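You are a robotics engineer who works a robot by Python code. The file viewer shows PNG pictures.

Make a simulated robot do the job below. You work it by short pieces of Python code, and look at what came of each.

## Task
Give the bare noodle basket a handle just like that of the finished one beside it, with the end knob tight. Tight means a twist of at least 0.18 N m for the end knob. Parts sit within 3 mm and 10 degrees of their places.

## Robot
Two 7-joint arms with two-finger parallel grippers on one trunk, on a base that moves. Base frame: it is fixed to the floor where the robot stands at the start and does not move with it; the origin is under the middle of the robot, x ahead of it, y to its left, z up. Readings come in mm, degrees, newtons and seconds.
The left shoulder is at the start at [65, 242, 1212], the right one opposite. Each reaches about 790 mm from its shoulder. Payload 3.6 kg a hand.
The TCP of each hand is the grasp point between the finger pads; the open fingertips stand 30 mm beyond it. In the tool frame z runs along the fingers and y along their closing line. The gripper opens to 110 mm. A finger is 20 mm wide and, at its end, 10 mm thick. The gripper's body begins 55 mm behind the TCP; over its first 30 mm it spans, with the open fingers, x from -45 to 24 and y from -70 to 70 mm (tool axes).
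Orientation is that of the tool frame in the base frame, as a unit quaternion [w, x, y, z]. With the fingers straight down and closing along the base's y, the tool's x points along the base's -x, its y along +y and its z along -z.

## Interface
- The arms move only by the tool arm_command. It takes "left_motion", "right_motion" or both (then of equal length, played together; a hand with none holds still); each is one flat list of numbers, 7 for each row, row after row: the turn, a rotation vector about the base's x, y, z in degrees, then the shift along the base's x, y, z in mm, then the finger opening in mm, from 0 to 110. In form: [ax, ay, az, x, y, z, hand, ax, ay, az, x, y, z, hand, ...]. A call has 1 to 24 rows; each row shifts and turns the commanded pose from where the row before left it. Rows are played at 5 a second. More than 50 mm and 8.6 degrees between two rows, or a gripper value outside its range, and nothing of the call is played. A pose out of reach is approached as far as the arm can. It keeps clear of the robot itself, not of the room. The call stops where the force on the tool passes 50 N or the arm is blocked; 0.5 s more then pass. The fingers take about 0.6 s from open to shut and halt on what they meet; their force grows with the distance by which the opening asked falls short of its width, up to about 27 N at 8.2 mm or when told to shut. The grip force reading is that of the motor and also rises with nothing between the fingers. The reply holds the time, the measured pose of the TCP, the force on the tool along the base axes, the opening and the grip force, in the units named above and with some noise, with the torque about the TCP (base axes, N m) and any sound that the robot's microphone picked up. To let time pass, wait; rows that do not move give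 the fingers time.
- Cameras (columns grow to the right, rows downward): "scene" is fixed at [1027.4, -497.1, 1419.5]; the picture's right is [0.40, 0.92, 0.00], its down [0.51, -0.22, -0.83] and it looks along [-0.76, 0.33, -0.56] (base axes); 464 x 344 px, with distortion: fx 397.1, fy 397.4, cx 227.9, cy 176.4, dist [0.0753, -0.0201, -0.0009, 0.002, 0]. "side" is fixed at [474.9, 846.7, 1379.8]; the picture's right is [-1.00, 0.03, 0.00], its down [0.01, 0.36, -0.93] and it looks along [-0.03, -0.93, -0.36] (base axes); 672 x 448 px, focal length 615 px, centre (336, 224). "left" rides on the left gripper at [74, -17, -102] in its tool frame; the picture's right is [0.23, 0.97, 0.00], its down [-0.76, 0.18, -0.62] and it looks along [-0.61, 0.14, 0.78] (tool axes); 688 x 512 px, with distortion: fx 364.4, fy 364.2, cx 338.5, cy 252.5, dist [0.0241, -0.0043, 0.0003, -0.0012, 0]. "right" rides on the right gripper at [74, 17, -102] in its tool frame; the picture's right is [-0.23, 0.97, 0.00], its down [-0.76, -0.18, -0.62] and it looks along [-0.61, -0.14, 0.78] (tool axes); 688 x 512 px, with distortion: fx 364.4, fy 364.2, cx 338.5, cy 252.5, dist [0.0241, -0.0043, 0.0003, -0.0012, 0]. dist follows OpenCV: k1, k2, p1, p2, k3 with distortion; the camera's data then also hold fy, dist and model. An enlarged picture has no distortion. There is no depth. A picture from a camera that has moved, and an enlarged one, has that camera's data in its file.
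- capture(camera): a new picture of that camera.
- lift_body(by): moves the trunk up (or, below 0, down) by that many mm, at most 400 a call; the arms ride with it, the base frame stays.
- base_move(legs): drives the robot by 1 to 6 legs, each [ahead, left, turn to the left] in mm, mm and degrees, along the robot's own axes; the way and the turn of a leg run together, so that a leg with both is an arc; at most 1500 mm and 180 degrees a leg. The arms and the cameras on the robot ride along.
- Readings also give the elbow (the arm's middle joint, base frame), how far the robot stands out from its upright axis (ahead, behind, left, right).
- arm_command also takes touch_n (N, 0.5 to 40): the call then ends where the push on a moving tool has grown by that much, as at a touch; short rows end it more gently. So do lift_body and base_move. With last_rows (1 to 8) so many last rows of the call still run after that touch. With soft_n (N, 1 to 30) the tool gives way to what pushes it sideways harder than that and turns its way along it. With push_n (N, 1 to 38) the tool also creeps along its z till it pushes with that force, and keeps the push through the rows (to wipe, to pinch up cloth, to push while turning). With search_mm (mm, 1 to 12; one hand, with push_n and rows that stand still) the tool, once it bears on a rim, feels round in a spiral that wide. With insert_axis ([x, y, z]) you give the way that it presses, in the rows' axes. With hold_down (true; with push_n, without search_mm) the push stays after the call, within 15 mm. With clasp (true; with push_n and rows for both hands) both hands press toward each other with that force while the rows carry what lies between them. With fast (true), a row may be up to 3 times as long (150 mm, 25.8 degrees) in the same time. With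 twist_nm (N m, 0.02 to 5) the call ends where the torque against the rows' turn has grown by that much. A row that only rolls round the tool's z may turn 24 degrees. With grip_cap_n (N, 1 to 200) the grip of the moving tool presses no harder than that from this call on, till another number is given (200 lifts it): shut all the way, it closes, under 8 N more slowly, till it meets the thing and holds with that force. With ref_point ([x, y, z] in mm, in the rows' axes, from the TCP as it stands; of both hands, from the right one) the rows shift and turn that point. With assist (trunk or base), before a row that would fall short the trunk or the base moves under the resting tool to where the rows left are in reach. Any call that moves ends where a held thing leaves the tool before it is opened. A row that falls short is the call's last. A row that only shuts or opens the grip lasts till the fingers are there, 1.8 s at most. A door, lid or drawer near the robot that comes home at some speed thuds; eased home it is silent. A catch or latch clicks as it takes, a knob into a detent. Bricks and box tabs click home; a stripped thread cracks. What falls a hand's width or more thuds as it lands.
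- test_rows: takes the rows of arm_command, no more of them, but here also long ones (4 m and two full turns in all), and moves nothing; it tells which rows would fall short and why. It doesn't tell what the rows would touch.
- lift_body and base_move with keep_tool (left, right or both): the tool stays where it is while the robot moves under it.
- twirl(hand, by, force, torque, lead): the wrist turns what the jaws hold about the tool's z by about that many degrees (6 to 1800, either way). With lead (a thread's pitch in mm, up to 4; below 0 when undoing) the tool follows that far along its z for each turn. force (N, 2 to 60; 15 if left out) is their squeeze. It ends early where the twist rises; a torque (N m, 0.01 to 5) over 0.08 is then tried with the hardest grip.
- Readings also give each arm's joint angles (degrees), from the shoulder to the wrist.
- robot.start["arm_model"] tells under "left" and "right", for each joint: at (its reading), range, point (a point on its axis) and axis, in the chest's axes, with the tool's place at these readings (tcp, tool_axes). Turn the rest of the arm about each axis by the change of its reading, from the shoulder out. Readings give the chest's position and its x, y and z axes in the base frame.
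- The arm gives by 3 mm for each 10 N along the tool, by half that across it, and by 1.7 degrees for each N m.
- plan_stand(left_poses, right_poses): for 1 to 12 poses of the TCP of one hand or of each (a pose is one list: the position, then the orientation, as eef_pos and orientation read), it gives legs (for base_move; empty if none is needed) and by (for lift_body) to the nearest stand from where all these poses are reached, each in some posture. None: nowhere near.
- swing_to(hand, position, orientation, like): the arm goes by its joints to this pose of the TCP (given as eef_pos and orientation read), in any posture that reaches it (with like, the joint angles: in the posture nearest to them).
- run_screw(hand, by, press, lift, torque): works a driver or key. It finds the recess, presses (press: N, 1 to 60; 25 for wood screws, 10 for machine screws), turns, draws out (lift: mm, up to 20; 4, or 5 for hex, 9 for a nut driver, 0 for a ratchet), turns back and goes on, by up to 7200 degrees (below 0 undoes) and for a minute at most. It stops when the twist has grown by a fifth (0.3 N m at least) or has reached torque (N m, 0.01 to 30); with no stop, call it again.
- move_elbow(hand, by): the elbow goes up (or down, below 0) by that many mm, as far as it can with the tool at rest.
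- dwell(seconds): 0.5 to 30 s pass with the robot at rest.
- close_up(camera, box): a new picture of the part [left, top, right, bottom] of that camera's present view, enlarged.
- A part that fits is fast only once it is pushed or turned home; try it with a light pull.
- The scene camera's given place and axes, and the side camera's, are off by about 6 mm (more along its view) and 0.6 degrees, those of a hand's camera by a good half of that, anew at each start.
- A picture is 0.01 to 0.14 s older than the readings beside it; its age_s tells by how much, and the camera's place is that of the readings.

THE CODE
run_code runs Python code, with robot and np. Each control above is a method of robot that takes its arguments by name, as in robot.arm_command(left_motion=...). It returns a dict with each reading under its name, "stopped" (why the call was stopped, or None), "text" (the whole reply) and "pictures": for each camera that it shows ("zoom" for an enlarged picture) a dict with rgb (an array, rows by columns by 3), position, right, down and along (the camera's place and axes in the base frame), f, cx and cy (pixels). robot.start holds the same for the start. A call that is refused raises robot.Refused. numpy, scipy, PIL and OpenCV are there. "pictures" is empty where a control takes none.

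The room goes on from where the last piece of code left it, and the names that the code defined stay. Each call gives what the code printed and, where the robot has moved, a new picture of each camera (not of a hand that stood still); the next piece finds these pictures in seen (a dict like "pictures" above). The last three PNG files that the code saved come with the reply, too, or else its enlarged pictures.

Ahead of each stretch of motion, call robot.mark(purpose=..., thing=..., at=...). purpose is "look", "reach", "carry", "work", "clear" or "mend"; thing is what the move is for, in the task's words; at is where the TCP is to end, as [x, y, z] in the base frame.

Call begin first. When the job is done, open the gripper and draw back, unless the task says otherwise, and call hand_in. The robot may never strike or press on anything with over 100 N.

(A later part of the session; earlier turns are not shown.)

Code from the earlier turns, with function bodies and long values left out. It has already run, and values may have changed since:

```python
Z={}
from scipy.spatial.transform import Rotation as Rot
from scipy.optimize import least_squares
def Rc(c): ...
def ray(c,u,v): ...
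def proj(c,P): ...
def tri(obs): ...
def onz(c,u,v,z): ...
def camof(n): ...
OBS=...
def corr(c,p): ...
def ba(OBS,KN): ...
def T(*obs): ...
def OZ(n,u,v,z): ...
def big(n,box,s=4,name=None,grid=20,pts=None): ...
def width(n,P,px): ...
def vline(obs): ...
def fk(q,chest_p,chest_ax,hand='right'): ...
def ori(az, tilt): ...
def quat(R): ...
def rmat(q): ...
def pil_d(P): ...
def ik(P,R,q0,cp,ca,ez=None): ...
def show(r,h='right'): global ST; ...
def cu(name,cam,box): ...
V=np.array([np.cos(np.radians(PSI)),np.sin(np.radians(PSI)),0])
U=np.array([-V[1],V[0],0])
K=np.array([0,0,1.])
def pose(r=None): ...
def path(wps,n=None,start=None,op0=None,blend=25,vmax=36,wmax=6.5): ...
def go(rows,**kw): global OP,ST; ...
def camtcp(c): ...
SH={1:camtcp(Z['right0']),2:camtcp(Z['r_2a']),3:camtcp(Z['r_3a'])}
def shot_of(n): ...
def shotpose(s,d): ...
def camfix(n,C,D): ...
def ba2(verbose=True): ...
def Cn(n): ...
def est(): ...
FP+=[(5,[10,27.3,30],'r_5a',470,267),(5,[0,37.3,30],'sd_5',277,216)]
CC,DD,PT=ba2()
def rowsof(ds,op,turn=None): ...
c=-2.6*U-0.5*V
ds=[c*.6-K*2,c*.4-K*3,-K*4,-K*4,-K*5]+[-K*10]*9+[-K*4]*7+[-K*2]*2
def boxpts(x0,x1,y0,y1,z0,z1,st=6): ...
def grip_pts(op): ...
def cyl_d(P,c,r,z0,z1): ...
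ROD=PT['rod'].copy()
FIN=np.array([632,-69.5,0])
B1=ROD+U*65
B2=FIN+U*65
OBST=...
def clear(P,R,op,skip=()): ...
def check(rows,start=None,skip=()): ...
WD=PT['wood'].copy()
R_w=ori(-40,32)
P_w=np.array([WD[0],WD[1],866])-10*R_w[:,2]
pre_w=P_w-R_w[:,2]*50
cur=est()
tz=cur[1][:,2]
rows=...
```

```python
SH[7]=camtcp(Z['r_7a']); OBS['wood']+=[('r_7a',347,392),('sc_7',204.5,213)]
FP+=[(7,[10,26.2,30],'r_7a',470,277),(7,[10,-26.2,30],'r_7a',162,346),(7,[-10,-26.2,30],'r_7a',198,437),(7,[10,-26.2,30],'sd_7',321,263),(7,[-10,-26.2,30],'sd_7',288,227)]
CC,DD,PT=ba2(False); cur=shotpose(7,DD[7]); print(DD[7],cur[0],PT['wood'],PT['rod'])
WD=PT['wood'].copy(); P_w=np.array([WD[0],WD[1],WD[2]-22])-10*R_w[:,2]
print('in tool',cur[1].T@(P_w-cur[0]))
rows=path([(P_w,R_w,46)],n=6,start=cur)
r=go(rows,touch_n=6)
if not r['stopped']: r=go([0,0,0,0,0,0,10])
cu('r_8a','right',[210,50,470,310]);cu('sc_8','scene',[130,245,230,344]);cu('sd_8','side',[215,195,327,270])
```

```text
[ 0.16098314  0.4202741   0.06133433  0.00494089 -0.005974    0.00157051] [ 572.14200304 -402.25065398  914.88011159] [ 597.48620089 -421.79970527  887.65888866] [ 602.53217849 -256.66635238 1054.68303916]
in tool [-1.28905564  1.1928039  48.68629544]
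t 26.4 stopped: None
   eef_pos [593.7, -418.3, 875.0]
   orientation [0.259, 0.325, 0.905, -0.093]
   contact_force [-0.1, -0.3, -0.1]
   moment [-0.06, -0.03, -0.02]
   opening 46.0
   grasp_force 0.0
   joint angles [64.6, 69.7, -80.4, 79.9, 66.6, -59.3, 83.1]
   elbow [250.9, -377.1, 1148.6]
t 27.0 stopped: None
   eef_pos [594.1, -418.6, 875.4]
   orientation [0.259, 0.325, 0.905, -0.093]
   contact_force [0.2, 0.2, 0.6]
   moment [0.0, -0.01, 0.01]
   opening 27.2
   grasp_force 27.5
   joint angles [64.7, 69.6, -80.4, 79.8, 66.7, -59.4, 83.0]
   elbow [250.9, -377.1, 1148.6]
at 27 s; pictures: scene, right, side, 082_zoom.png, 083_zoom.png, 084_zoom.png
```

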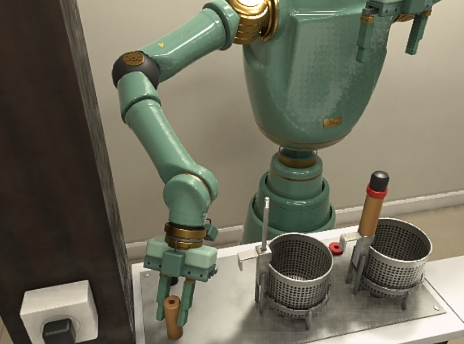

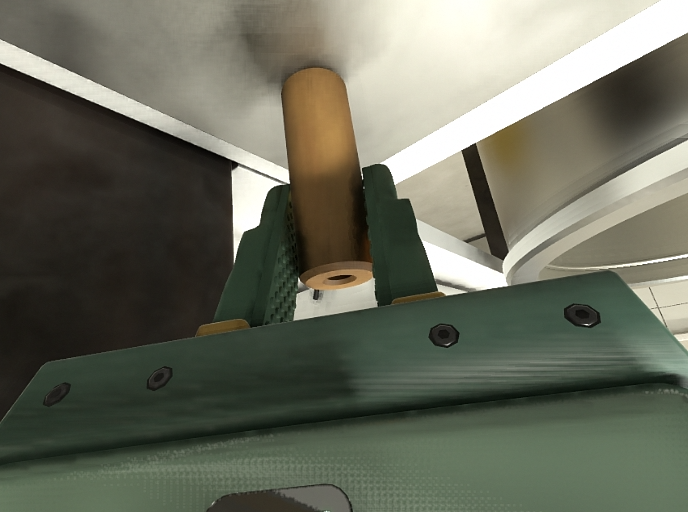

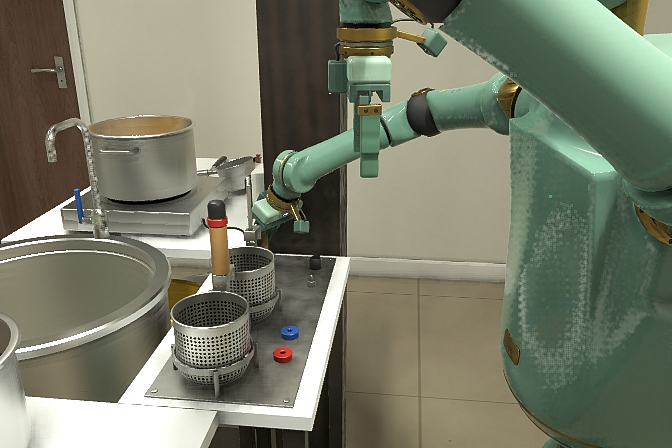

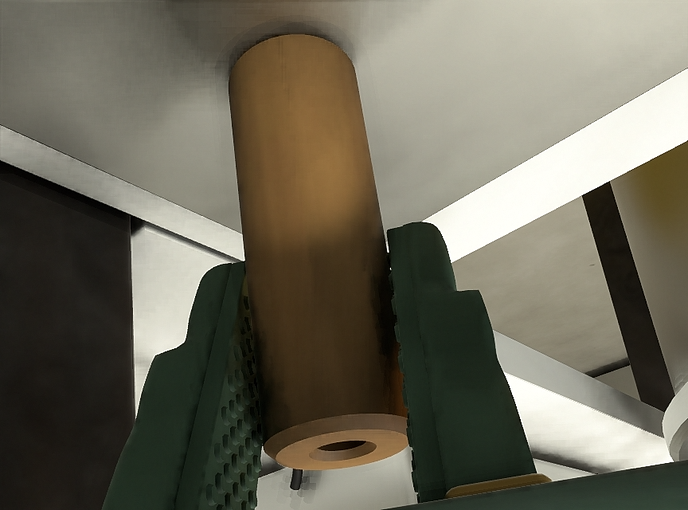

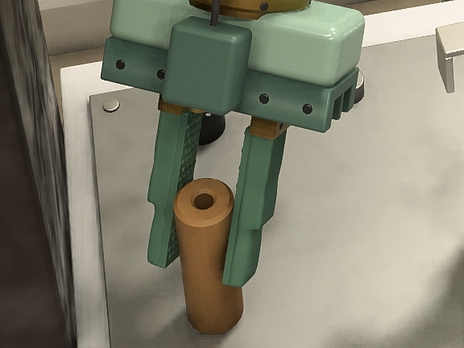

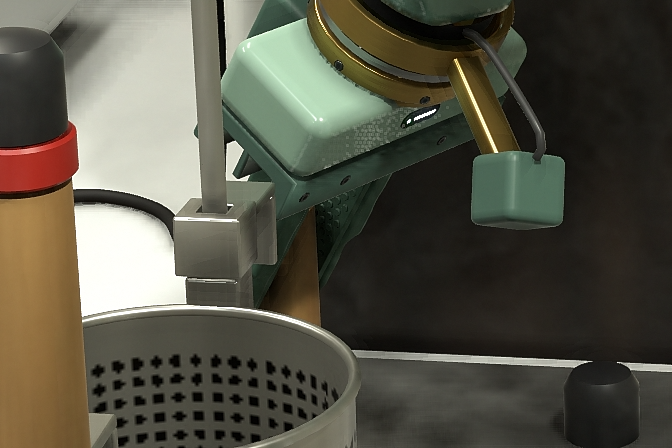

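```python
cur=est(); P_g=cur[0].copy(); R_g=cur[1].copy(); ROD=PT['rod'].copy()
wb_tool=R_g.T@(np.array([WD[0],WD[1],803])-P_g); print(wb_tool)
Rz=lambda a: Rot.from_euler('z',a,degrees=True).as_matrix()
R_t=Rz(20)@R_g; P_top=ROD+K*8-R_t@wb_tool; print(P_top)
rows=path([(P_g+K*90,R_g,10),(P_top-U*75-V*8+K*8,Rz(14)@R_g,10),(P_top+K*8-U*8,R_t,10),(P_top,R_t,10)],start=cur,op0=10,blend=22,vmax=32)
A=np.array(rows).reshape(-1,7); print((np.cumsum(A[:,3:6],0)+np.array([WD[0],WD[1],803])).round(0))
A2=A.copy();A2[:,6]=28; check(A2.ravel(),cur,skip=('wood',))
t=robot.test_rows(right_motion=rows)['text']; print(t)
```

```text
[33.80605677 -0.48862985 64.36903242]
[ 597.67609194 -254.38762202 1135.19294454]
[[ 597. -422.  806.]
 [ 597. -422.  814.]
 [ 597. -422.  827.]
 [ 597. -422.  846.]
 [ 597. -422.  871.]
 [ 597. -417.  899.]
 [ 595. -406.  925.]
 [ 593. -392.  951.]
 [ 590. -379.  977.]
 [ 588. -366. 1003.]
 [ 586. -352. 1029.]
 [ 584. -339. 1055.]
 [ 586. -320. 1069.]
 [ 592. -297. 1071.]
 [ 597. -279. 1070.]
 [ 600. -266. 1068.]
 [ 601. -260. 1065.]
 [ 601. -258. 1063.]]
{'hooklip': (27.1, 0), 'pillar': (29.0, 0), 'hookarm': (40.8, 0), 'tray': (43.1, 0)}
every row is in reach
at 27 s; pictures: scene, side
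```

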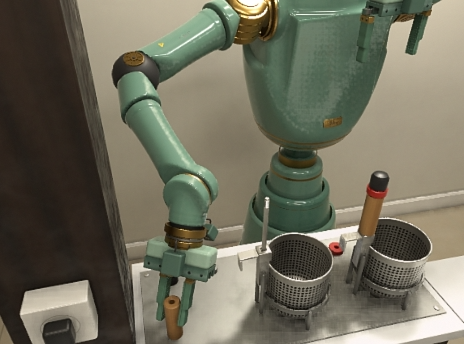

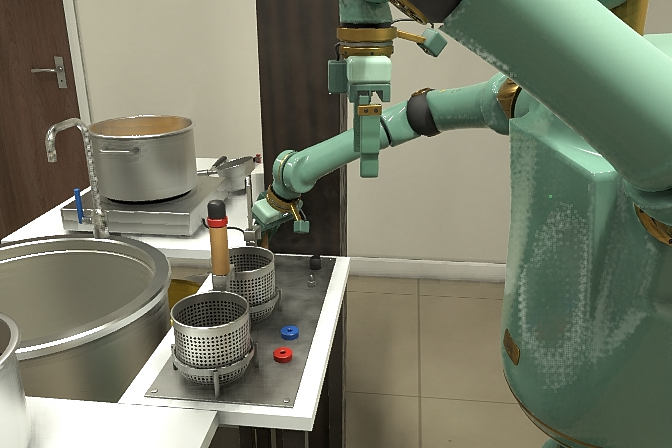

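```python
robot.mark(purpose='carry',thing='wooden grip of the handle',at=[round(float(x)) for x in P_top])
r=go(rows)
cu('r_9a','right',[200,0,440,300]);cu('sc_9','scene',[228,132,305,220]);cu('sd_9','side',[195,105,307,200])
```

```text
t 30.9 stopped: None
   eef_pos [597.8, -253.5, 1133.4]
   orientation [0.27, 0.164, 0.947, -0.05]
   contact_force [0.7, -0.1, -0.4]
   moment [0.01, 0.0, 0.03]
   opening 27.2
   grasp_force 27.0
   joint angles [90.9, 68.8, -68.4, 108.6, 100.2, -107.7, 90.4]
   elbow [271.3, -373.4, 1215.5]
at 31 s; pictures: scene, right, side, 090_zoom.png, 091_zoom.png, 092_zoom.png
```

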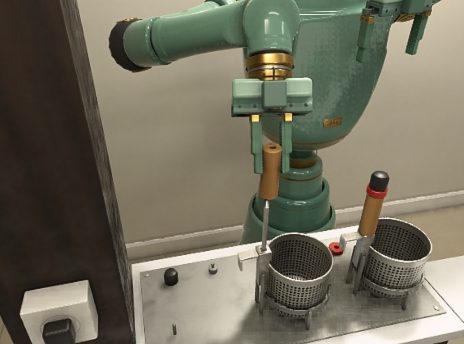

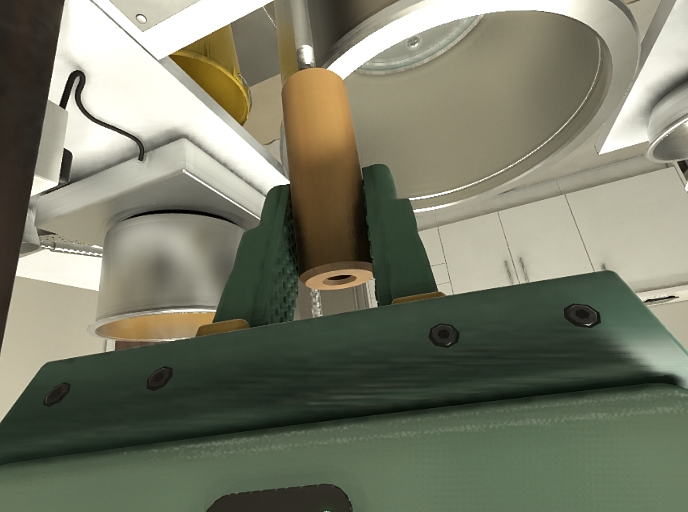

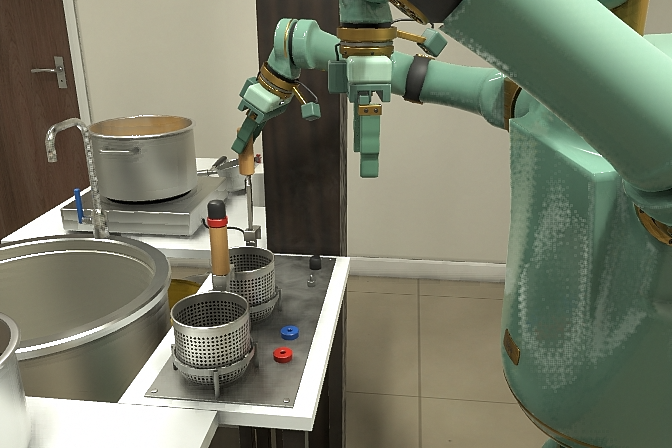

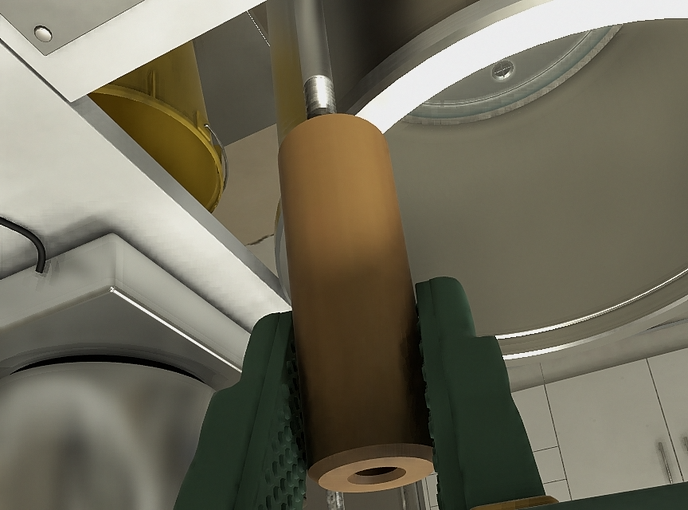

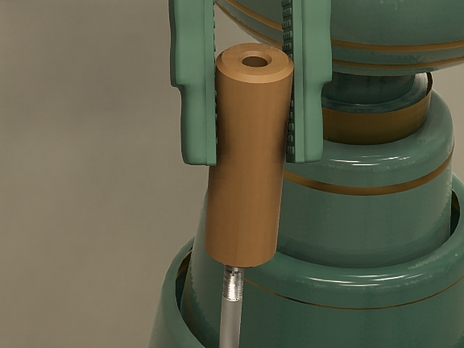

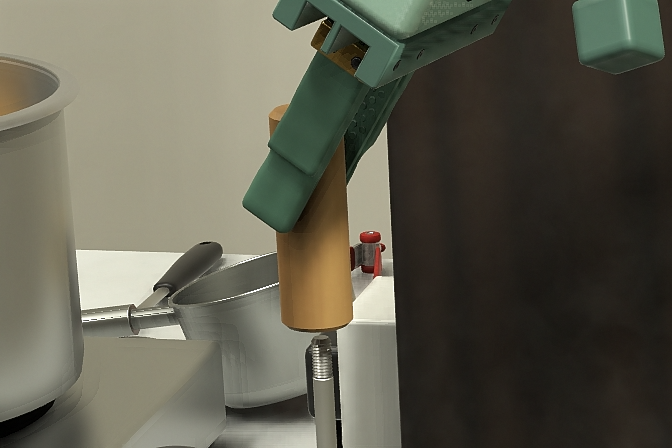

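```python
from scipy.ndimage import map_coordinates, gaussian_filter
def sil(c,P,r):
    d=P-np.array(c['position']); d[2]=0; L=np.linalg.norm(d); d/=L; n=np.array([-d[1],d[0],0]); a=r/L
    return [P+r*(s*n*np.sqrt(1-a*a)-d*a) for s in(1,-1)]
def edges(n,cen,r,zs,w=1.6,sides=(0,1)):
    c=Cn(n); im=gaussian_filter(Z[n]['rgb'].astype(float),(0.8,0.8,0)); out=[]
    for z in zs:
        P=np.array([cen[0],cen[1],z],float); E=sil(c,P,r); uv=[proj(c,e) for e in E]; ax=uv[0]-uv[1]; sc=np.linalg.norm(ax)/(2*r); ax/=np.linalg.norm(ax)
        for k in sides:
            t=np.linspace(-w*sc,w*sc,61); pp=uv[k][None]+t[:,None]*ax
            if pp.min()<1 or pp[:,0].max()>im.shape[1]-2 or pp[:,1].max()>im.shape[0]-2: continue
            pr=np.stack([map_coordinates(im[...,ch],[pp[:,1],pp[:,0]],order=1) for ch in range(3)],1)
            g=np.linalg.norm(np.gradient(np.log(pr+15),axis=0),axis=1); g=gaussian_filter(g,1.5); i=g.argmax(); out.append((n,z,k,pp[i]))
    return out
def fitcyl(E,cen,r,zref,tilt=False):
    cams={n:Cn(n) for n in set(e[0] for e in E)}; rays=[ray(cams[n],*p) for n,z,k,p in E]
    def res(x):
        a=np.array([x[3],x[4],1.]) if tilt else K; o=[]
        for (n,z,k,p),(O,d) in zip(E,rays):
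            m=np.cross(d,a); m/=np.linalg.norm(m); o.append(abs(m@(np.array([x[0],x[1],zref])-O))-x[2])
        return np.array(o)
    s=least_squares(res,[cen[0],cen[1],r]+([0,0] if tilt else []),loss='cauchy',f_scale=0.15); return s.x,np.median(abs(s.fun))
def draw(n,E,box,s=3): big(n,box,s,grid=0,pts=[e[3] for e in E if e[0]==n])
SH[9]=camtcp(Z['r_9a']); DD[9]=np.zeros(6)
def fit_iter(views,cen,r,zref,tilt=False,w=(2.5,1.2)):
    for ww in w:
        E=sum([edges(n,cen,r,zs,ww) for n,zs in views],[]); x,e=fitcyl(E,cen,r,zref,tilt); cen=x[:2]
    return x,e,E
zr=np.linspace(1005,1036,12); zw=np.linspace(1068,1092,12)
for vs in (['sd_9','sc_9'],['sd_9','r_9a']):
    xr,e,Er=fit_iter([(n,zr) for n in vs],ROD,4,1050); print(vs,'rod',xr.round(2),e)
    xw,e,Ew=fit_iter([(n,zw) for n in vs],ROD+[0,1.5,0],14,1062); print('wood',xw.round(2),e,'diff',(xw-xr)[:2].round(2))
    if vs[1]=='sc_9': draw('sc_9',Er+Ew,(150,20,340,348),2); draw('sd_9',Er+Ew,(230,180,400,448),3)
draw('r_9a',Er+Ew,(230,0,470,300),3)
print('top',T(('r_9a',377,474),('sc_9',255.5,60.5)))
```

```text
['sd_9', 'sc_9'] rod [ 602.12 -257.18    4.15] 0.1001189288690787
wood [ 602.83 -255.27   13.96] 0.1923428375697238 diff [0.72 1.9 ]
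['sd_9', 'r_9a'] rod [ 599.97 -255.1     3.92] 0.09385984641216094
wood [ 602.61 -254.54   13.71] 0.14070416344238712 diff [2.65 0.56]
top (array([ 603.6, -254.5, 1145.6]), [0.3, 0.3])
at 31 s; pictures: v_sc_9.png, v_sd_9.png, v_r_9a.png
```

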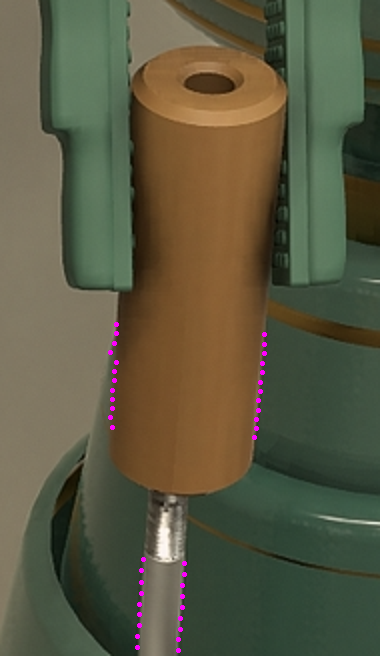

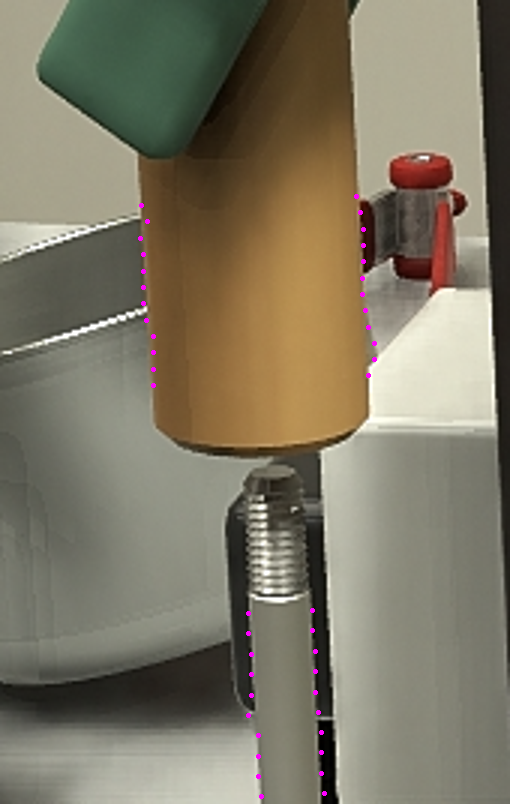

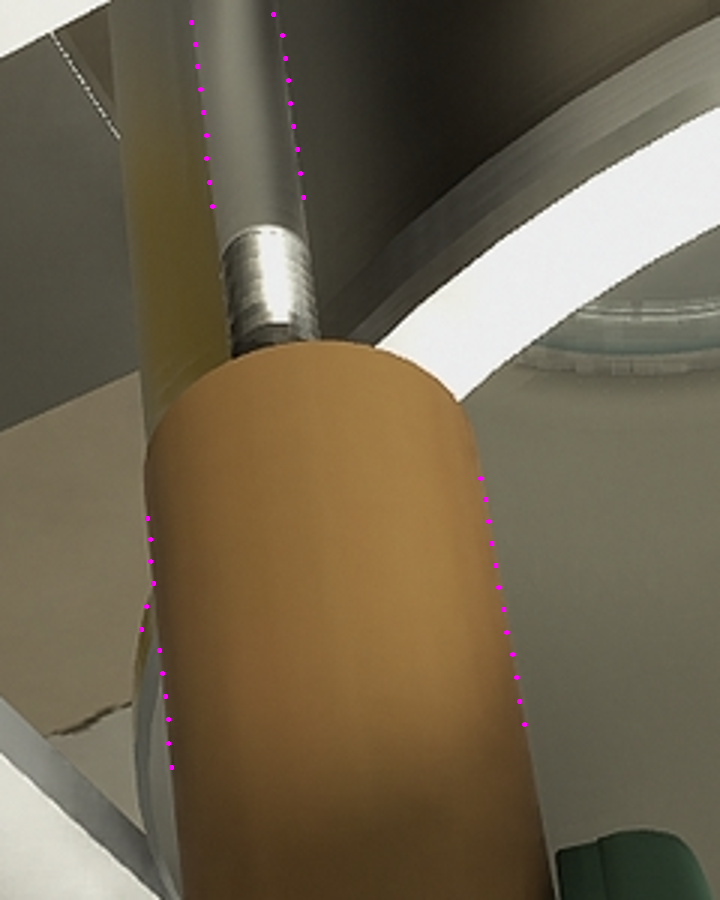

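```python
c=np.array([-0.7,-1.7,0])
ds=[c*.7-K*1.5,c*.3-K*2.5,-K*3,-K*4,-K*5]+[-K*10]*9+[-K*4]*2+[-K*2]*2
print(sum(ds))
robot.mark(purpose='carry',thing='wooden grip, down the rod',at=[597,-255,1020])
r=go(rowsof(ds,10),touch_n=7)
cu('r_10a','right',[200,0,440,300]);cu('sc_10','scene',[222,188,300,276]);cu('sd_10','side',[195,160,307,255])
```

```text
[  -0.7   -1.7 -118. ]
t 37.2 stopped: stopped in row 18 (right hand): the force on the tool changed by as much as was asked; the commanded pose now lies on the row's line, as far along as the tool got
   eef_pos [597.8, -256.4, 1021.0]
   orientation [0.271, 0.164, 0.947, -0.049]
   contact_force [-0.9, -0.3, 1.6]
   moment [0.05, 0.02, 0.03]
   opening 27.2
   grasp_force 26.8
   joint angles [76.0, 70.3, -71.6, 109.7, 81.5, -89.1, 87.7]
   elbow [257.8, -377.0, 1181.1]
at 37 s; pictures: scene, right, side, 095_zoom.png, 096_zoom.png, 097_zoom.png
```

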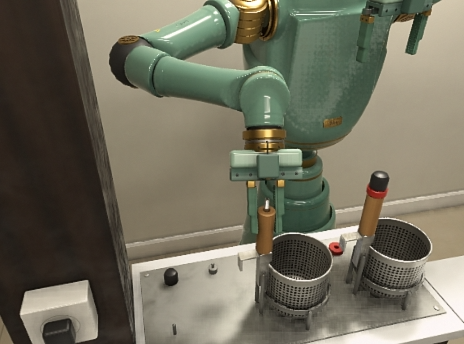

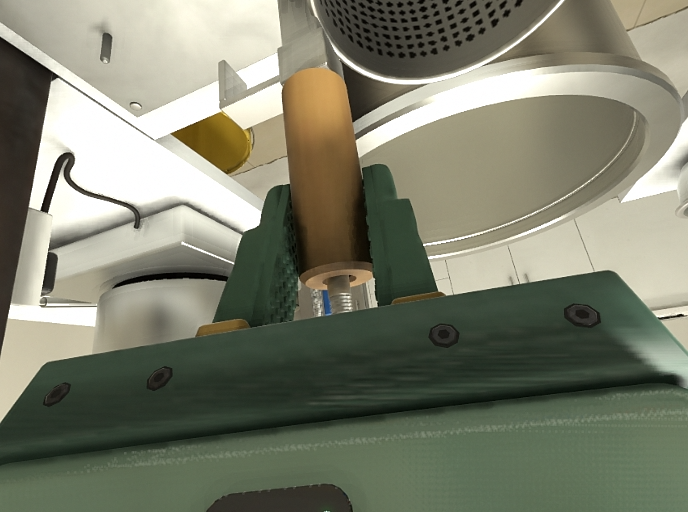

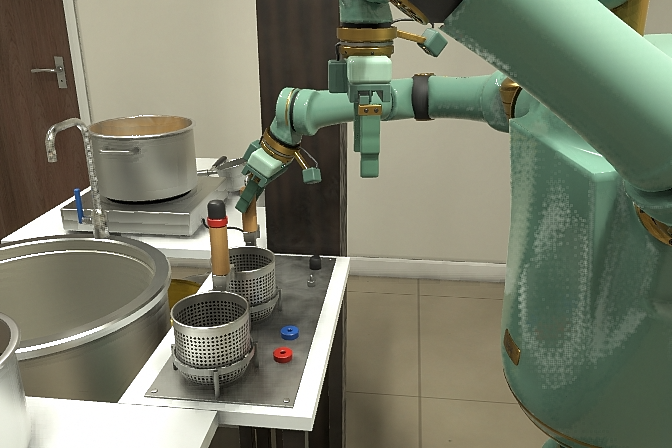

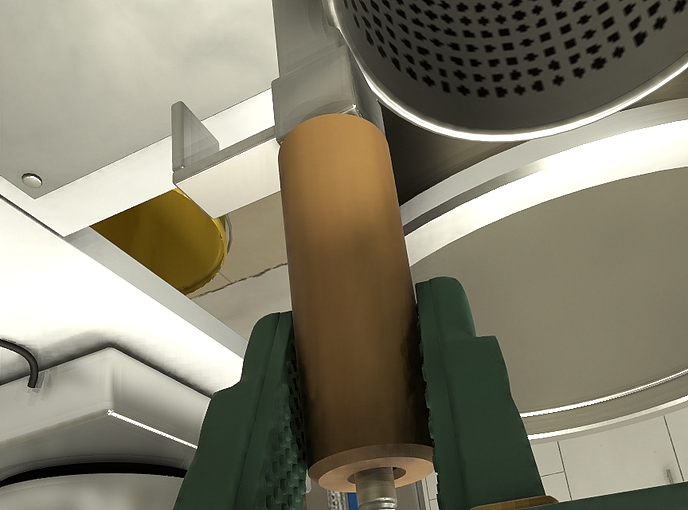

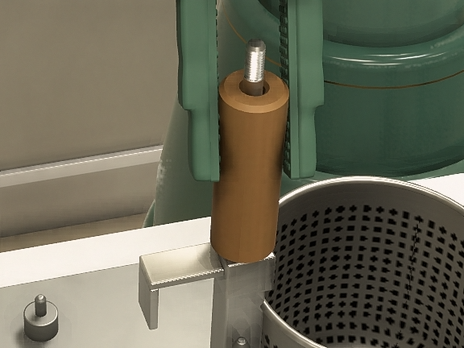

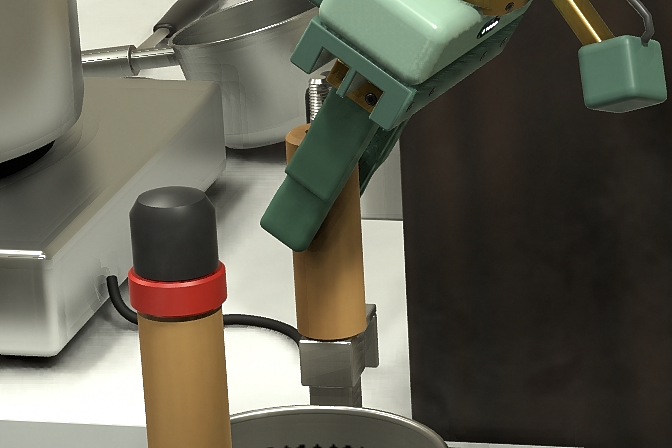

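```python
OBST['wood']=(ROD,14,947,1033); OBST['pin']=(WD,4,800,835)
print('rim2',[OZ('sc_a',u,v,919) for u,v in[(386,196),(290,133),(325,237)]],[OZ('side_a',u,v,919) for u,v in[(188,275),(336,268),(262,237),(262,306)]],B2)
RG=PT['red'].copy()
def ringpose(az,tl,fw=3):
    R=ori(az,tl); f=np.array([np.cos(np.radians(az)),np.sin(np.radians(az)),0]); tip=np.array([RG[0],RG[1],RG[2]-12+1.8+10*np.sin(np.radians(tl))])+fw*f
    return tip-30*R[:,2],R
for az in(-10,0,10):
    for tl in(8,12,16):
        P,R=ringpose(az,tl); d=clear(P,R,52); d2=clear(P+K*60,R,52); print(az,tl,{k:round(v) for k,v in d.items() if v<40},{k:round(v) for k,v in d2.items() if v<40})
P_r,R_r=ringpose(0,14); pre_r=P_r-R_r[:,2]*40
cur=est(); tz=cur[1][:,2]; f=np.array([tz[0],tz[1],0]); f/=np.linalg.norm(f)
w1=cur[0]-f*62+K*25
rows=path([(w1,cur[1],48),(np.array([500,-110,985]),ori(-5,20),52),(pre_r-R_r[:,2]*35,R_r,52),(pre_r,R_r,52)],start=cur,op0=46,blend=25,vmax=32)
print(len(rows)/7,pre_r); check(rows,cur); print(robot.test_rows(right_motion=rows)['text'])
```

```text
rim2 [array([678.7,  40.6, 919. ]), array([588.9,  24.4, 919. ]), array([694.7, -34.7, 919. ])] [array([699.6,   6.3, 919. ]), array([580.1,  -0.9, 919. ]), array([649.9, -59.3, 919. ]), array([631.5,  58. , 919. ])] [641.83195332  -5.24789736   0.        ]
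-10 8 {'b2': 15, 'b2h': 19, 'blue': 18, 'red': 10, 'tray': 2} {'b2': 30, 'b2h': 25}
-10 12 {'b2': 21, 'b2h': 19, 'blue': 19, 'red': 10, 'tray': 2} {'b2': 30, 'b2h': 26}
-10 16 {'b2': 27, 'b2h': 19, 'blue': 19, 'red': 10, 'tray': 2} {'b2': 30, 'b2h': 27}
0 8 {'b2': 15, 'b2h': 25, 'blue': 17, 'red': 10, 'tray': 2} {'b2': 36, 'b2h': 30}
0 12 {'b2': 22, 'b2h': 25, 'blue': 17, 'red': 10, 'tray': 2} {'b2': 36, 'b2h': 31}
0 16 {'b2': 28, 'b2h': 25, 'blue': 16, 'red': 10, 'tray': 2} {'b2': 36, 'b2h': 32}
10 8 {'b2': 18, 'b2h': 30, 'blue': 16, 'red': 10, 'tray': 2} {'b2h': 34}
10 12 {'b2': 24, 'b2h': 30, 'blue': 16, 'red': 10, 'tray': 2} {'b2h': 35}
10 16 {'b2': 31, 'b2h': 30, 'blue': 15, 'red': 10, 'tray': 2} {'b2h': 36}
17.0 [521.10493956 -40.39243521 874.97375425]
{'wood': (8.1, 0), 'rod': (18.0, 0), 'red': (32.0, 16), 'blue': (34.3, 16), 'b2h': (34.8, 16), 'b2': (39.4, 16), 'tray': (40.4, 16), 'hookb': (42.9, 0)}
every row is in reach
at 37 s; pictures: scene, side
```

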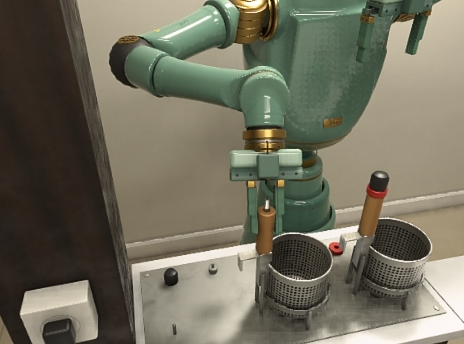

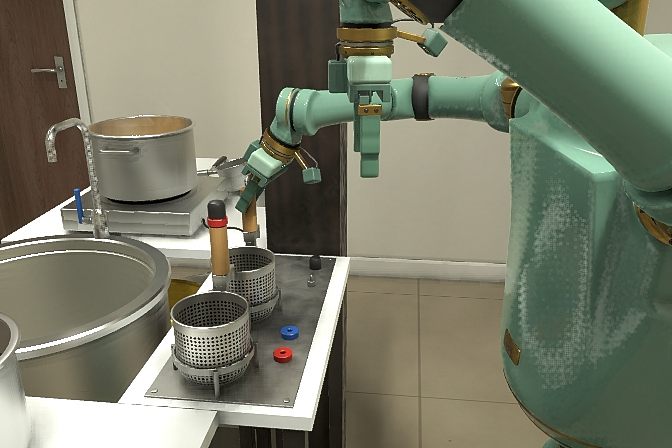

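```python
P_r,R_r=ringpose(0,12); pre_r=P_r-R_r[:,2]*36
rows=path([(w1,cur[1],48),(np.array([506,-115,975]),ori(-5,18),52),(pre_r-R_r[:,2]*30,R_r,50),(pre_r,R_r,50)],start=cur,op0=46,blend=25,vmax=32)
check(rows,cur)
robot.mark(purpose='clear',thing='wooden grip of the handle',at=[round(float(x)) for x in w1])
r=go([0,0,0,0,0,0,46])
robot.mark(purpose='reach',thing='red ring of the handle',at=[round(float(x)) for x in P_r])
r=go(rows)
cu('r_11a','right',[220,90,460,280]);cu('sc_11','scene',[300,195,378,273]);cu('sd_11','side',[235,295,347,375])
```

```text
{'wood': (8.1, 0), 'rod': (18.0, 0), 'red': (27.9, 16), 'blue': (31.7, 16), 'b2': (32.4, 16), 'b2h': (32.5, 16), 'tray': (36.8, 16), 'hookb': (42.9, 0)}
t 37.7 stopped: None
   eef_pos [597.3, -256.3, 1019.8]
   orientation [0.27, 0.164, 0.947, -0.049]
   contact_force [1.6, 0.0, -0.1]
   moment [0.0, 0.0, 0.01]
   opening 46.4
   grasp_force 0.1
   joint angles [76.0, 70.4, -71.7, 109.8, 81.4, -89.1, 87.8]
   elbow [257.8, -377.0, 1181.1]
t 41.4 stopped: None
   eef_pos [525.2, -40.2, 869.6]
   orientation [0.105, 0.0, 0.994, 0.0]
   contact_force [-0.5, -0.7, -1.2]
   moment [0.02, -0.01, 0.01]
   opening 50.0
   grasp_force 0.0
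   joint angles [64.9, 44.3, -81.0, 110.4, 82.2, -96.2, 96.0]
   elbow [343.1, -291.0, 1092.6]
at 41 s; pictures: scene, right, side, 104_zoom.png, 105_zoom.png, 106_zoom.png
```

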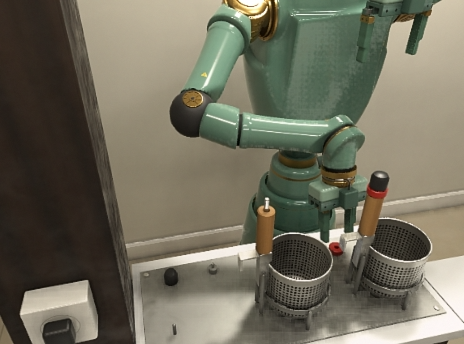

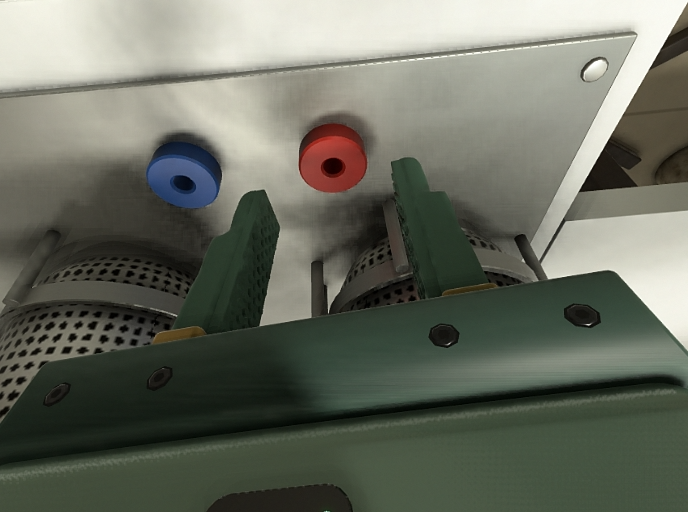

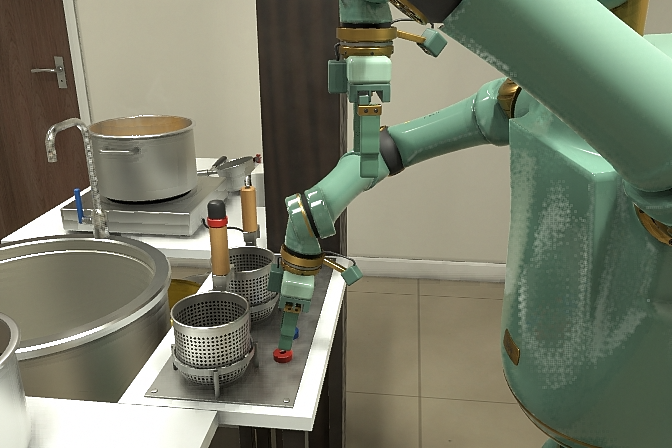

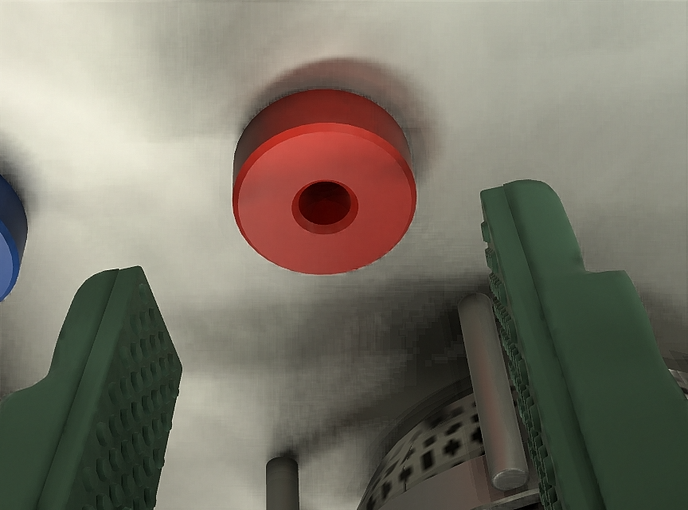

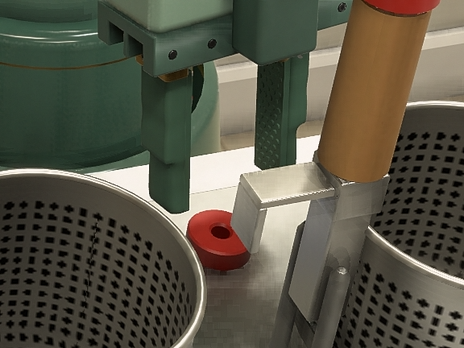

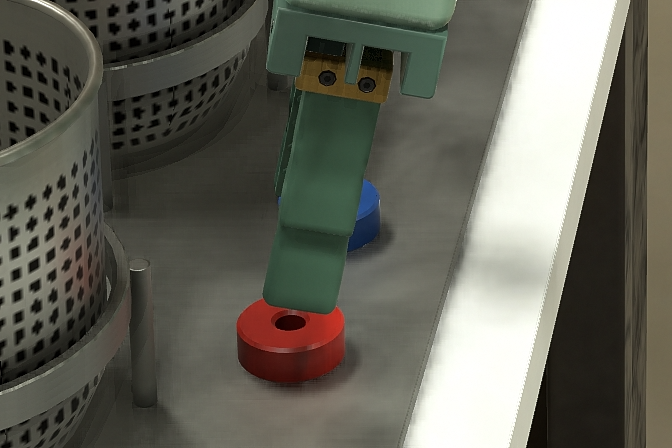

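```python
Z['right11']=seen['right']
SH.pop(9,None); SH[11]=camtcp(Z['r_11a']); OBS['red']+=[('r_11a',324.5,207),('sd_11',290.5,320),('sc_11',220.5,231)]
OBS['s2'].append(('right11',594,69.5)); OBS['blue'].append(('right11',184,184.5))
FP+=[(11,[10,25,30],'r_11a',480,191),(11,[10,-25,30],'r_11a',141,265),(11,[-10,-25,30],'r_11a',183,368),(11,[0,35,30],'sd_11',298,310),(11,[-10,25,30],'sc_11',279,172)]
CC,DD,PT=ba2(False); cur=shotpose(11,DD[11]); print(DD[11],cur[0],PT['red'],PT['rod'],PT['s2'],PT['pc2'])
RG=PT['red'].copy(); P_r,R_r=ringpose(0,12); print(P_r-cur[0])
rows=path([(P_r,R_r,46)],n=5,start=cur)
r=go(rows,touch_n=5)
if not r['stopped']: r=go([0,0,0,0,0,0,10])
cu('r_12a','right',[220,110,460,300]);cu('sd_12','side',[235,305,347,385])
```

```text
[-0.74407096 -0.44596519  1.03558407  0.01914591  0.00594762 -0.0709894 ] [524.214654   -39.66018336 869.83849573] [535.60618638 -39.87673969 814.2167822 ] [ 602.95369934 -256.64691265 1054.5745561 ] [524.49019557  74.60410386 803.80486576] [514.75836799  87.72796014 801.93979701]
[  8.15418165  -0.21655633 -34.39816861]
t 43.4 stopped: None
   eef_pos [532.3, -42.3, 835.1]
   orientation [0.104, 0.0, 0.995, 0.0]
   contact_force [0.6, 0.0, 1.6]
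   moment [0.01, -0.04, 0.01]
   opening 46.5
   grasp_force 0.1
   joint angles [62.6, 42.4, -82.7, 104.6, 77.4, -90.3, 91.8]
   elbow [340.6, -283.5, 1080.7]
t 44.0 stopped: None
   eef_pos [532.0, -41.9, 835.1]
   orientation [0.104, 0.0, 0.995, 0.0]
   contact_force [-0.6, -0.9, 2.2]
   moment [-0.01, 0.04, -0.01]
   opening 30.2
   grasp_force 26.5
   joint angles [62.6, 42.4, -82.7, 104.7, 77.4, -90.3, 91.9]
   elbow [340.6, -283.5, 1080.7]
at 44 s; pictures: scene, right, side, 110_zoom.png, 111_zoom.png
```

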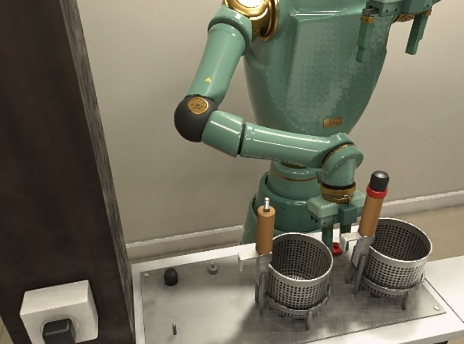

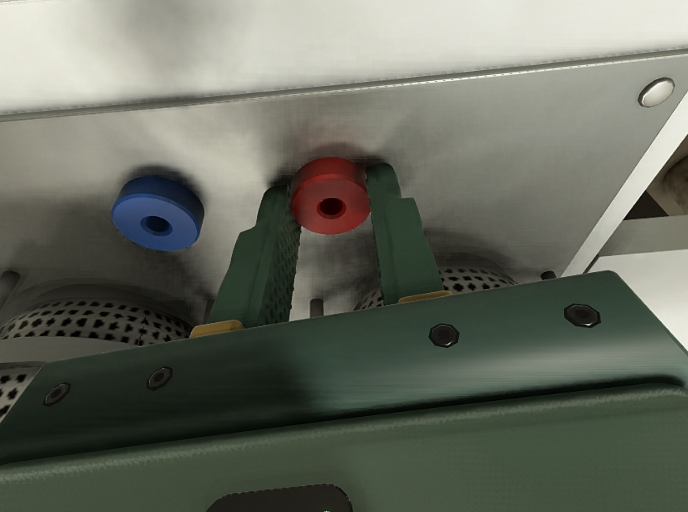

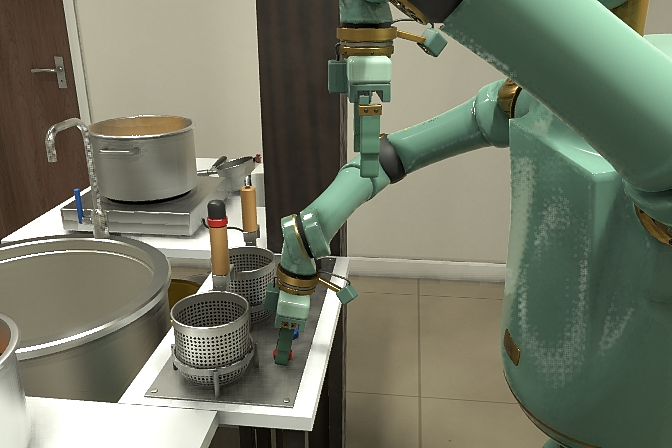

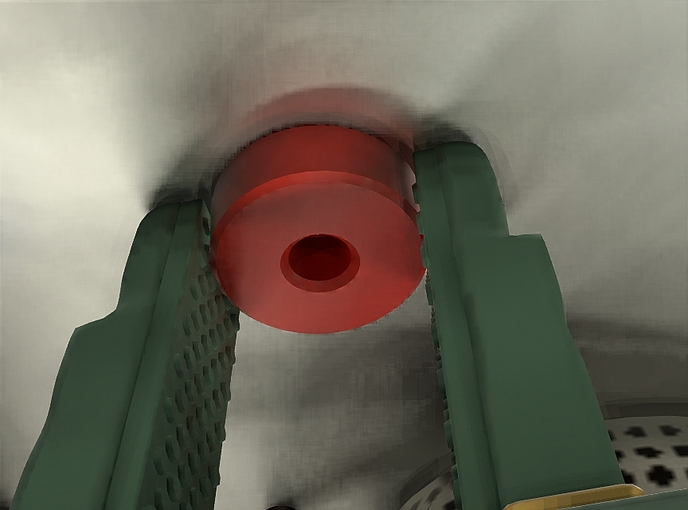

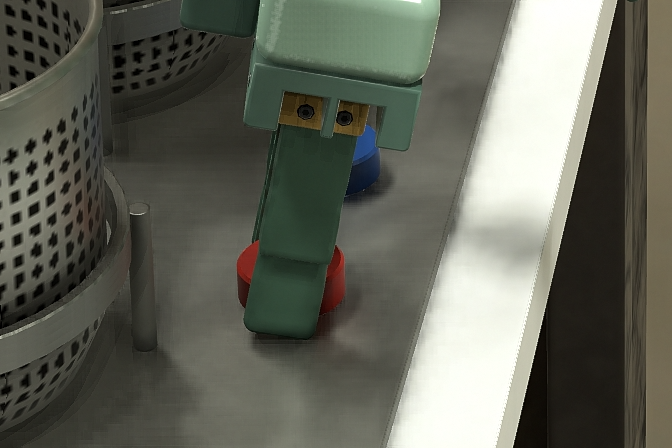

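```python
cur=est(); P_g=cur[0].copy(); R_g=cur[1].copy(); ROD=np.array([602.5,-256.9,1054.6])
rb_tool=R_g.T@(np.array([RG[0],RG[1],802.6])-P_g); print(rb_tool); rb_tool[1]=0
R_t=Rz(-12)@R_g; P_top=ROD+K*7-R_t@rb_tool; print(P_top)
rows=path([(P_g+K*70-V*8,R_g,10),(np.array([528,-120,1010]),Rz(-5)@R_g,10),(P_top+np.array([-40,55,14]),Rz(-10)@R_g,10),(P_top+K*8+np.array([-4,6,0]),R_t,10),(P_top,R_t,10)],start=cur,op0=10,blend=25,vmax=32)
A=np.array(rows).reshape(-1,7); print((np.cumsum(A[:,3:6],0)+np.array([RG[0],RG[1],803])).round(0))
A2=A.copy();A2[:,6]=31; check(A2.ravel(),cur,skip=('red',))
t=robot.test_rows(right_motion=rows)['text']; print(t)
if 'every row is in reach' in t:
    robot.mark(purpose='carry',thing='red ring of the handle',at=[round(float(x)) for x in P_top])
    r=go(rows)
    cu('r_13a','right',[220,90,460,280]);cu('sc_13','scene',[228,160,305,237]);cu('sd_13','side',[195,135,307,210])
```

```text
[ 2.69997561  1.36261399 32.30469428]
[ 598.58648883 -256.04422561 1093.76885483]
[[ 535.  -40.  806.]
 [ 534.  -40.  814.]
 [ 533.  -39.  827.]
 [ 531.  -39.  845.]
 [ 529.  -42.  868.]
 [ 529.  -54.  893.]
 [ 530.  -73.  918.]
 [ 531.  -91.  942.]
 [ 532. -109.  966.]
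 [ 536. -128.  989.]
 [ 543. -147. 1012.]
 [ 550. -166. 1035.]
 [ 557. -185. 1058.]
 [ 567. -205. 1072.]
 [ 580. -223. 1073.]
 [ 590. -238. 1070.]
 [ 598. -248. 1068.]
 [ 602. -253. 1064.]
 [ 603. -255. 1062.]]
{'tray': (1.7, 0), 'rod': (14.1, 18), 'b2': (22.1, 0), 'blue': (24.7, 0), 'b2h': (26.0, 0), 'wood': (29.5, 18)}
every row is in reach
t 48.0 stopped: None
   eef_pos [599.4, -258.0, 1094.2]
   orientation [0.102, 0.101, 0.99, -0.009]
   contact_force [0.3, -0.2, 0.2]
   moment [0.01, 0.04, -0.04]
   opening 30.2
   grasp_force 26.9
   joint angles [91.1, 62.5, -70.5, 91.5, 119.5, -117.1, 78.1]
   elbow [303.6, -360.0, 1210.0]
at 48 s; pictures: scene, right, side, 116_zoom.png, 117_zoom.png, 118_zoom.png
```

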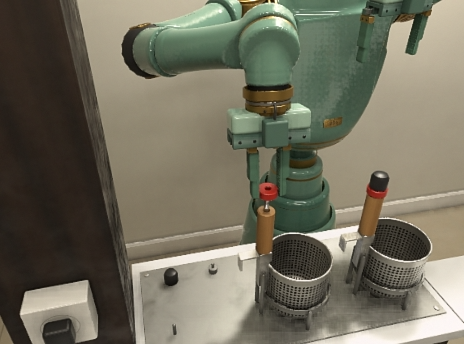

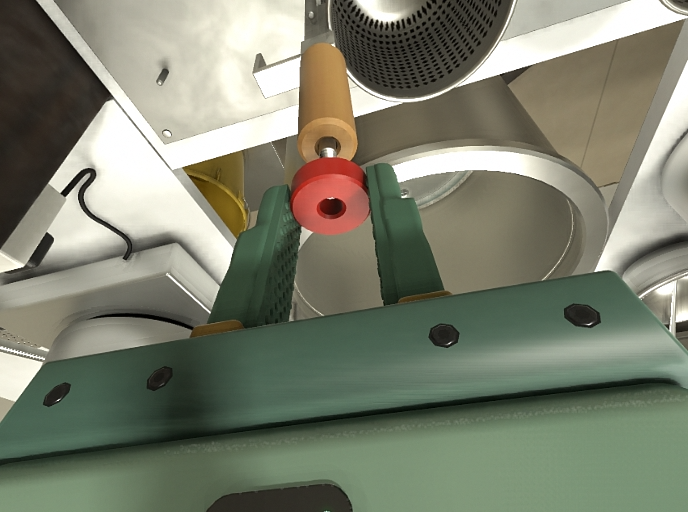

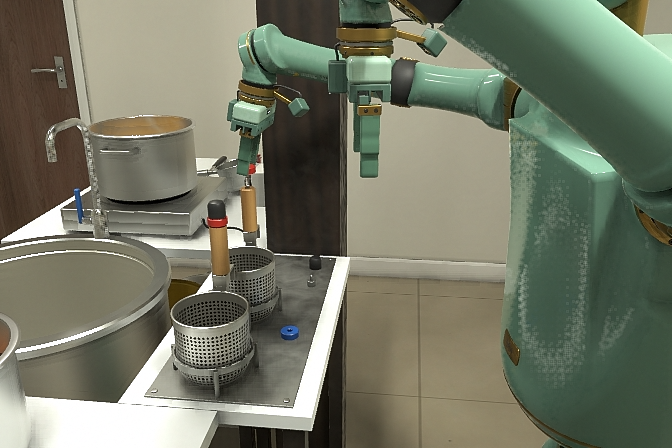

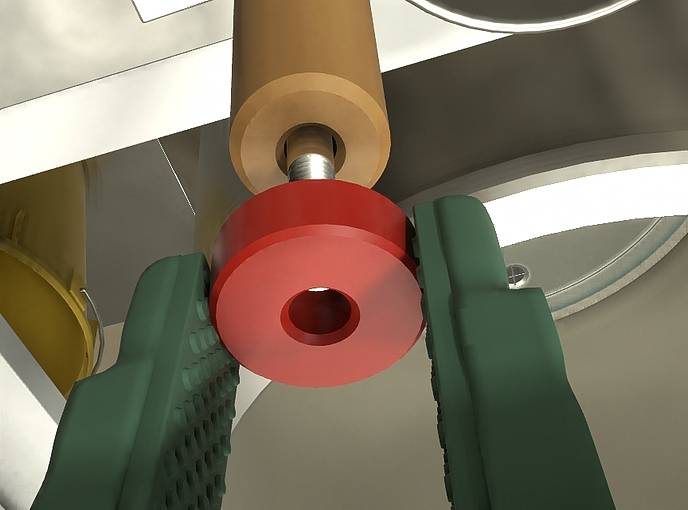

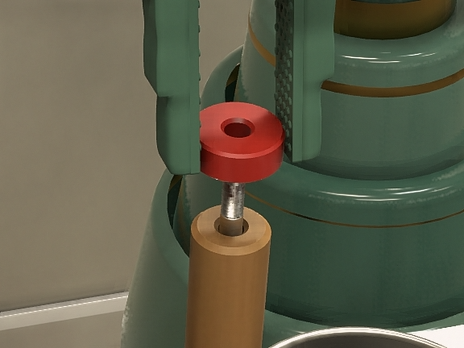

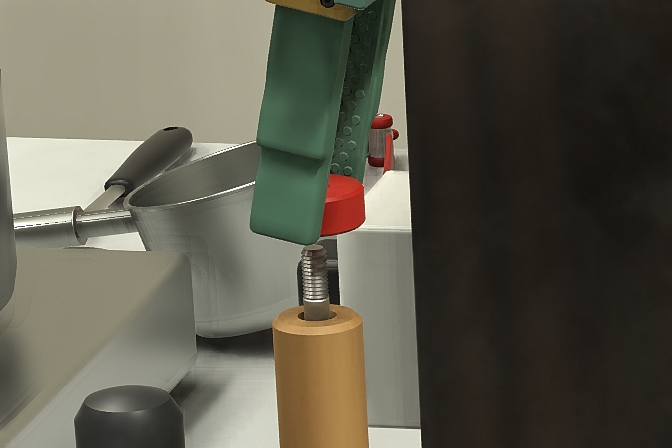

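```python
a=T(('r_13a',320.5,315),('sc_13',237.5,128.5)); b=T(('r_13a',311,152),('sc_13',231.5,226)); b2=T(('sc_13',231.5,226),('sd_13',318,316)); print(a,b,b2,a[0]-b[0])
big('sc_13',(180,90,300,270),5,grid=10); big('sd_13',(250,160,390,350),5,grid=10)
zr=np.linspace(1064,1072,6)
E=edges('sd_13',[602,-257],15.7,zr,2); 
for e in E: print(e[1:],end=' ')
c=Cn('sd_13'); print(); print([proj(c,p).round(1) for p in sil(c,np.array([602.5,-256.9,1068]),15.7)],proj(c,np.array([602.5,-256.9,1054.6])),proj(c,np.array([602.5,-256.9,1033])))
c=Cn('sc_13'); print([proj(c,np.array([602.5,-256.9,z])).round(1) for z in(1074,1054.6,1039,1033)])
c=Cn('r_13a'); print([proj(c,np.array([602.5,-256.9,z])).round(1) for z in(1074,1054.6,1039,1033)])
```

```text
(array([ 603.9, -257.6, 1074.6]), [0.2, 0.2]) (array([ 604.3, -257.7, 1033.2]), [0.2, 0.2]) (array([ 603.4, -257.4, 1032.6]), [0.1, 0.1]) [-0.4  0.1 41.4]
(np.float64(1064.0), 0, array([266.47365021, 221.80481898])) (np.float64(1064.0), 1, array([364.42821516, 217.49786874])) (np.float64(1065.6), 0, array([268.34282634, 216.70112127])) (np.float64(1065.6), 1, array([364.38743438, 212.49594651])) (np.float64(1067.2), 0, array([259.31893495, 212.06810087])) (np.float64(1067.2), 1, array([364.34661771, 207.48909566])) (np.float64(1068.8), 0, array([260.31432686, 206.99182855])) (np.float64(1068.8), 1, array([363.4337195 , 202.51516651])) (np.float64(1070.4), 0, array([262.40136102, 201.86378951])) (np.float64(1070.4), 1, array([363.39238387, 197.49829379])) (np.float64(1072.0), 0, array([257.07055083, 197.05083914])) (np.float64(1072.0), 1, array([363.35101175, 192.47647025])) 
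[array([262.7, 209.4]), array([365.4, 205. ])] [316.52111316 248.790267  ] [320.30320629 315.40904139]
[array([238. , 127.3]), array([234.9, 173.4]), array([232.4, 209.3]), array([231.5, 222.9])]
[array([318.8, 303.8]), array([314. , 220.1]), array([310.6, 162. ]), array([309.5, 141.5])]
at 48 s; pictures: v_sc_13.png, v_sd_13.png
```

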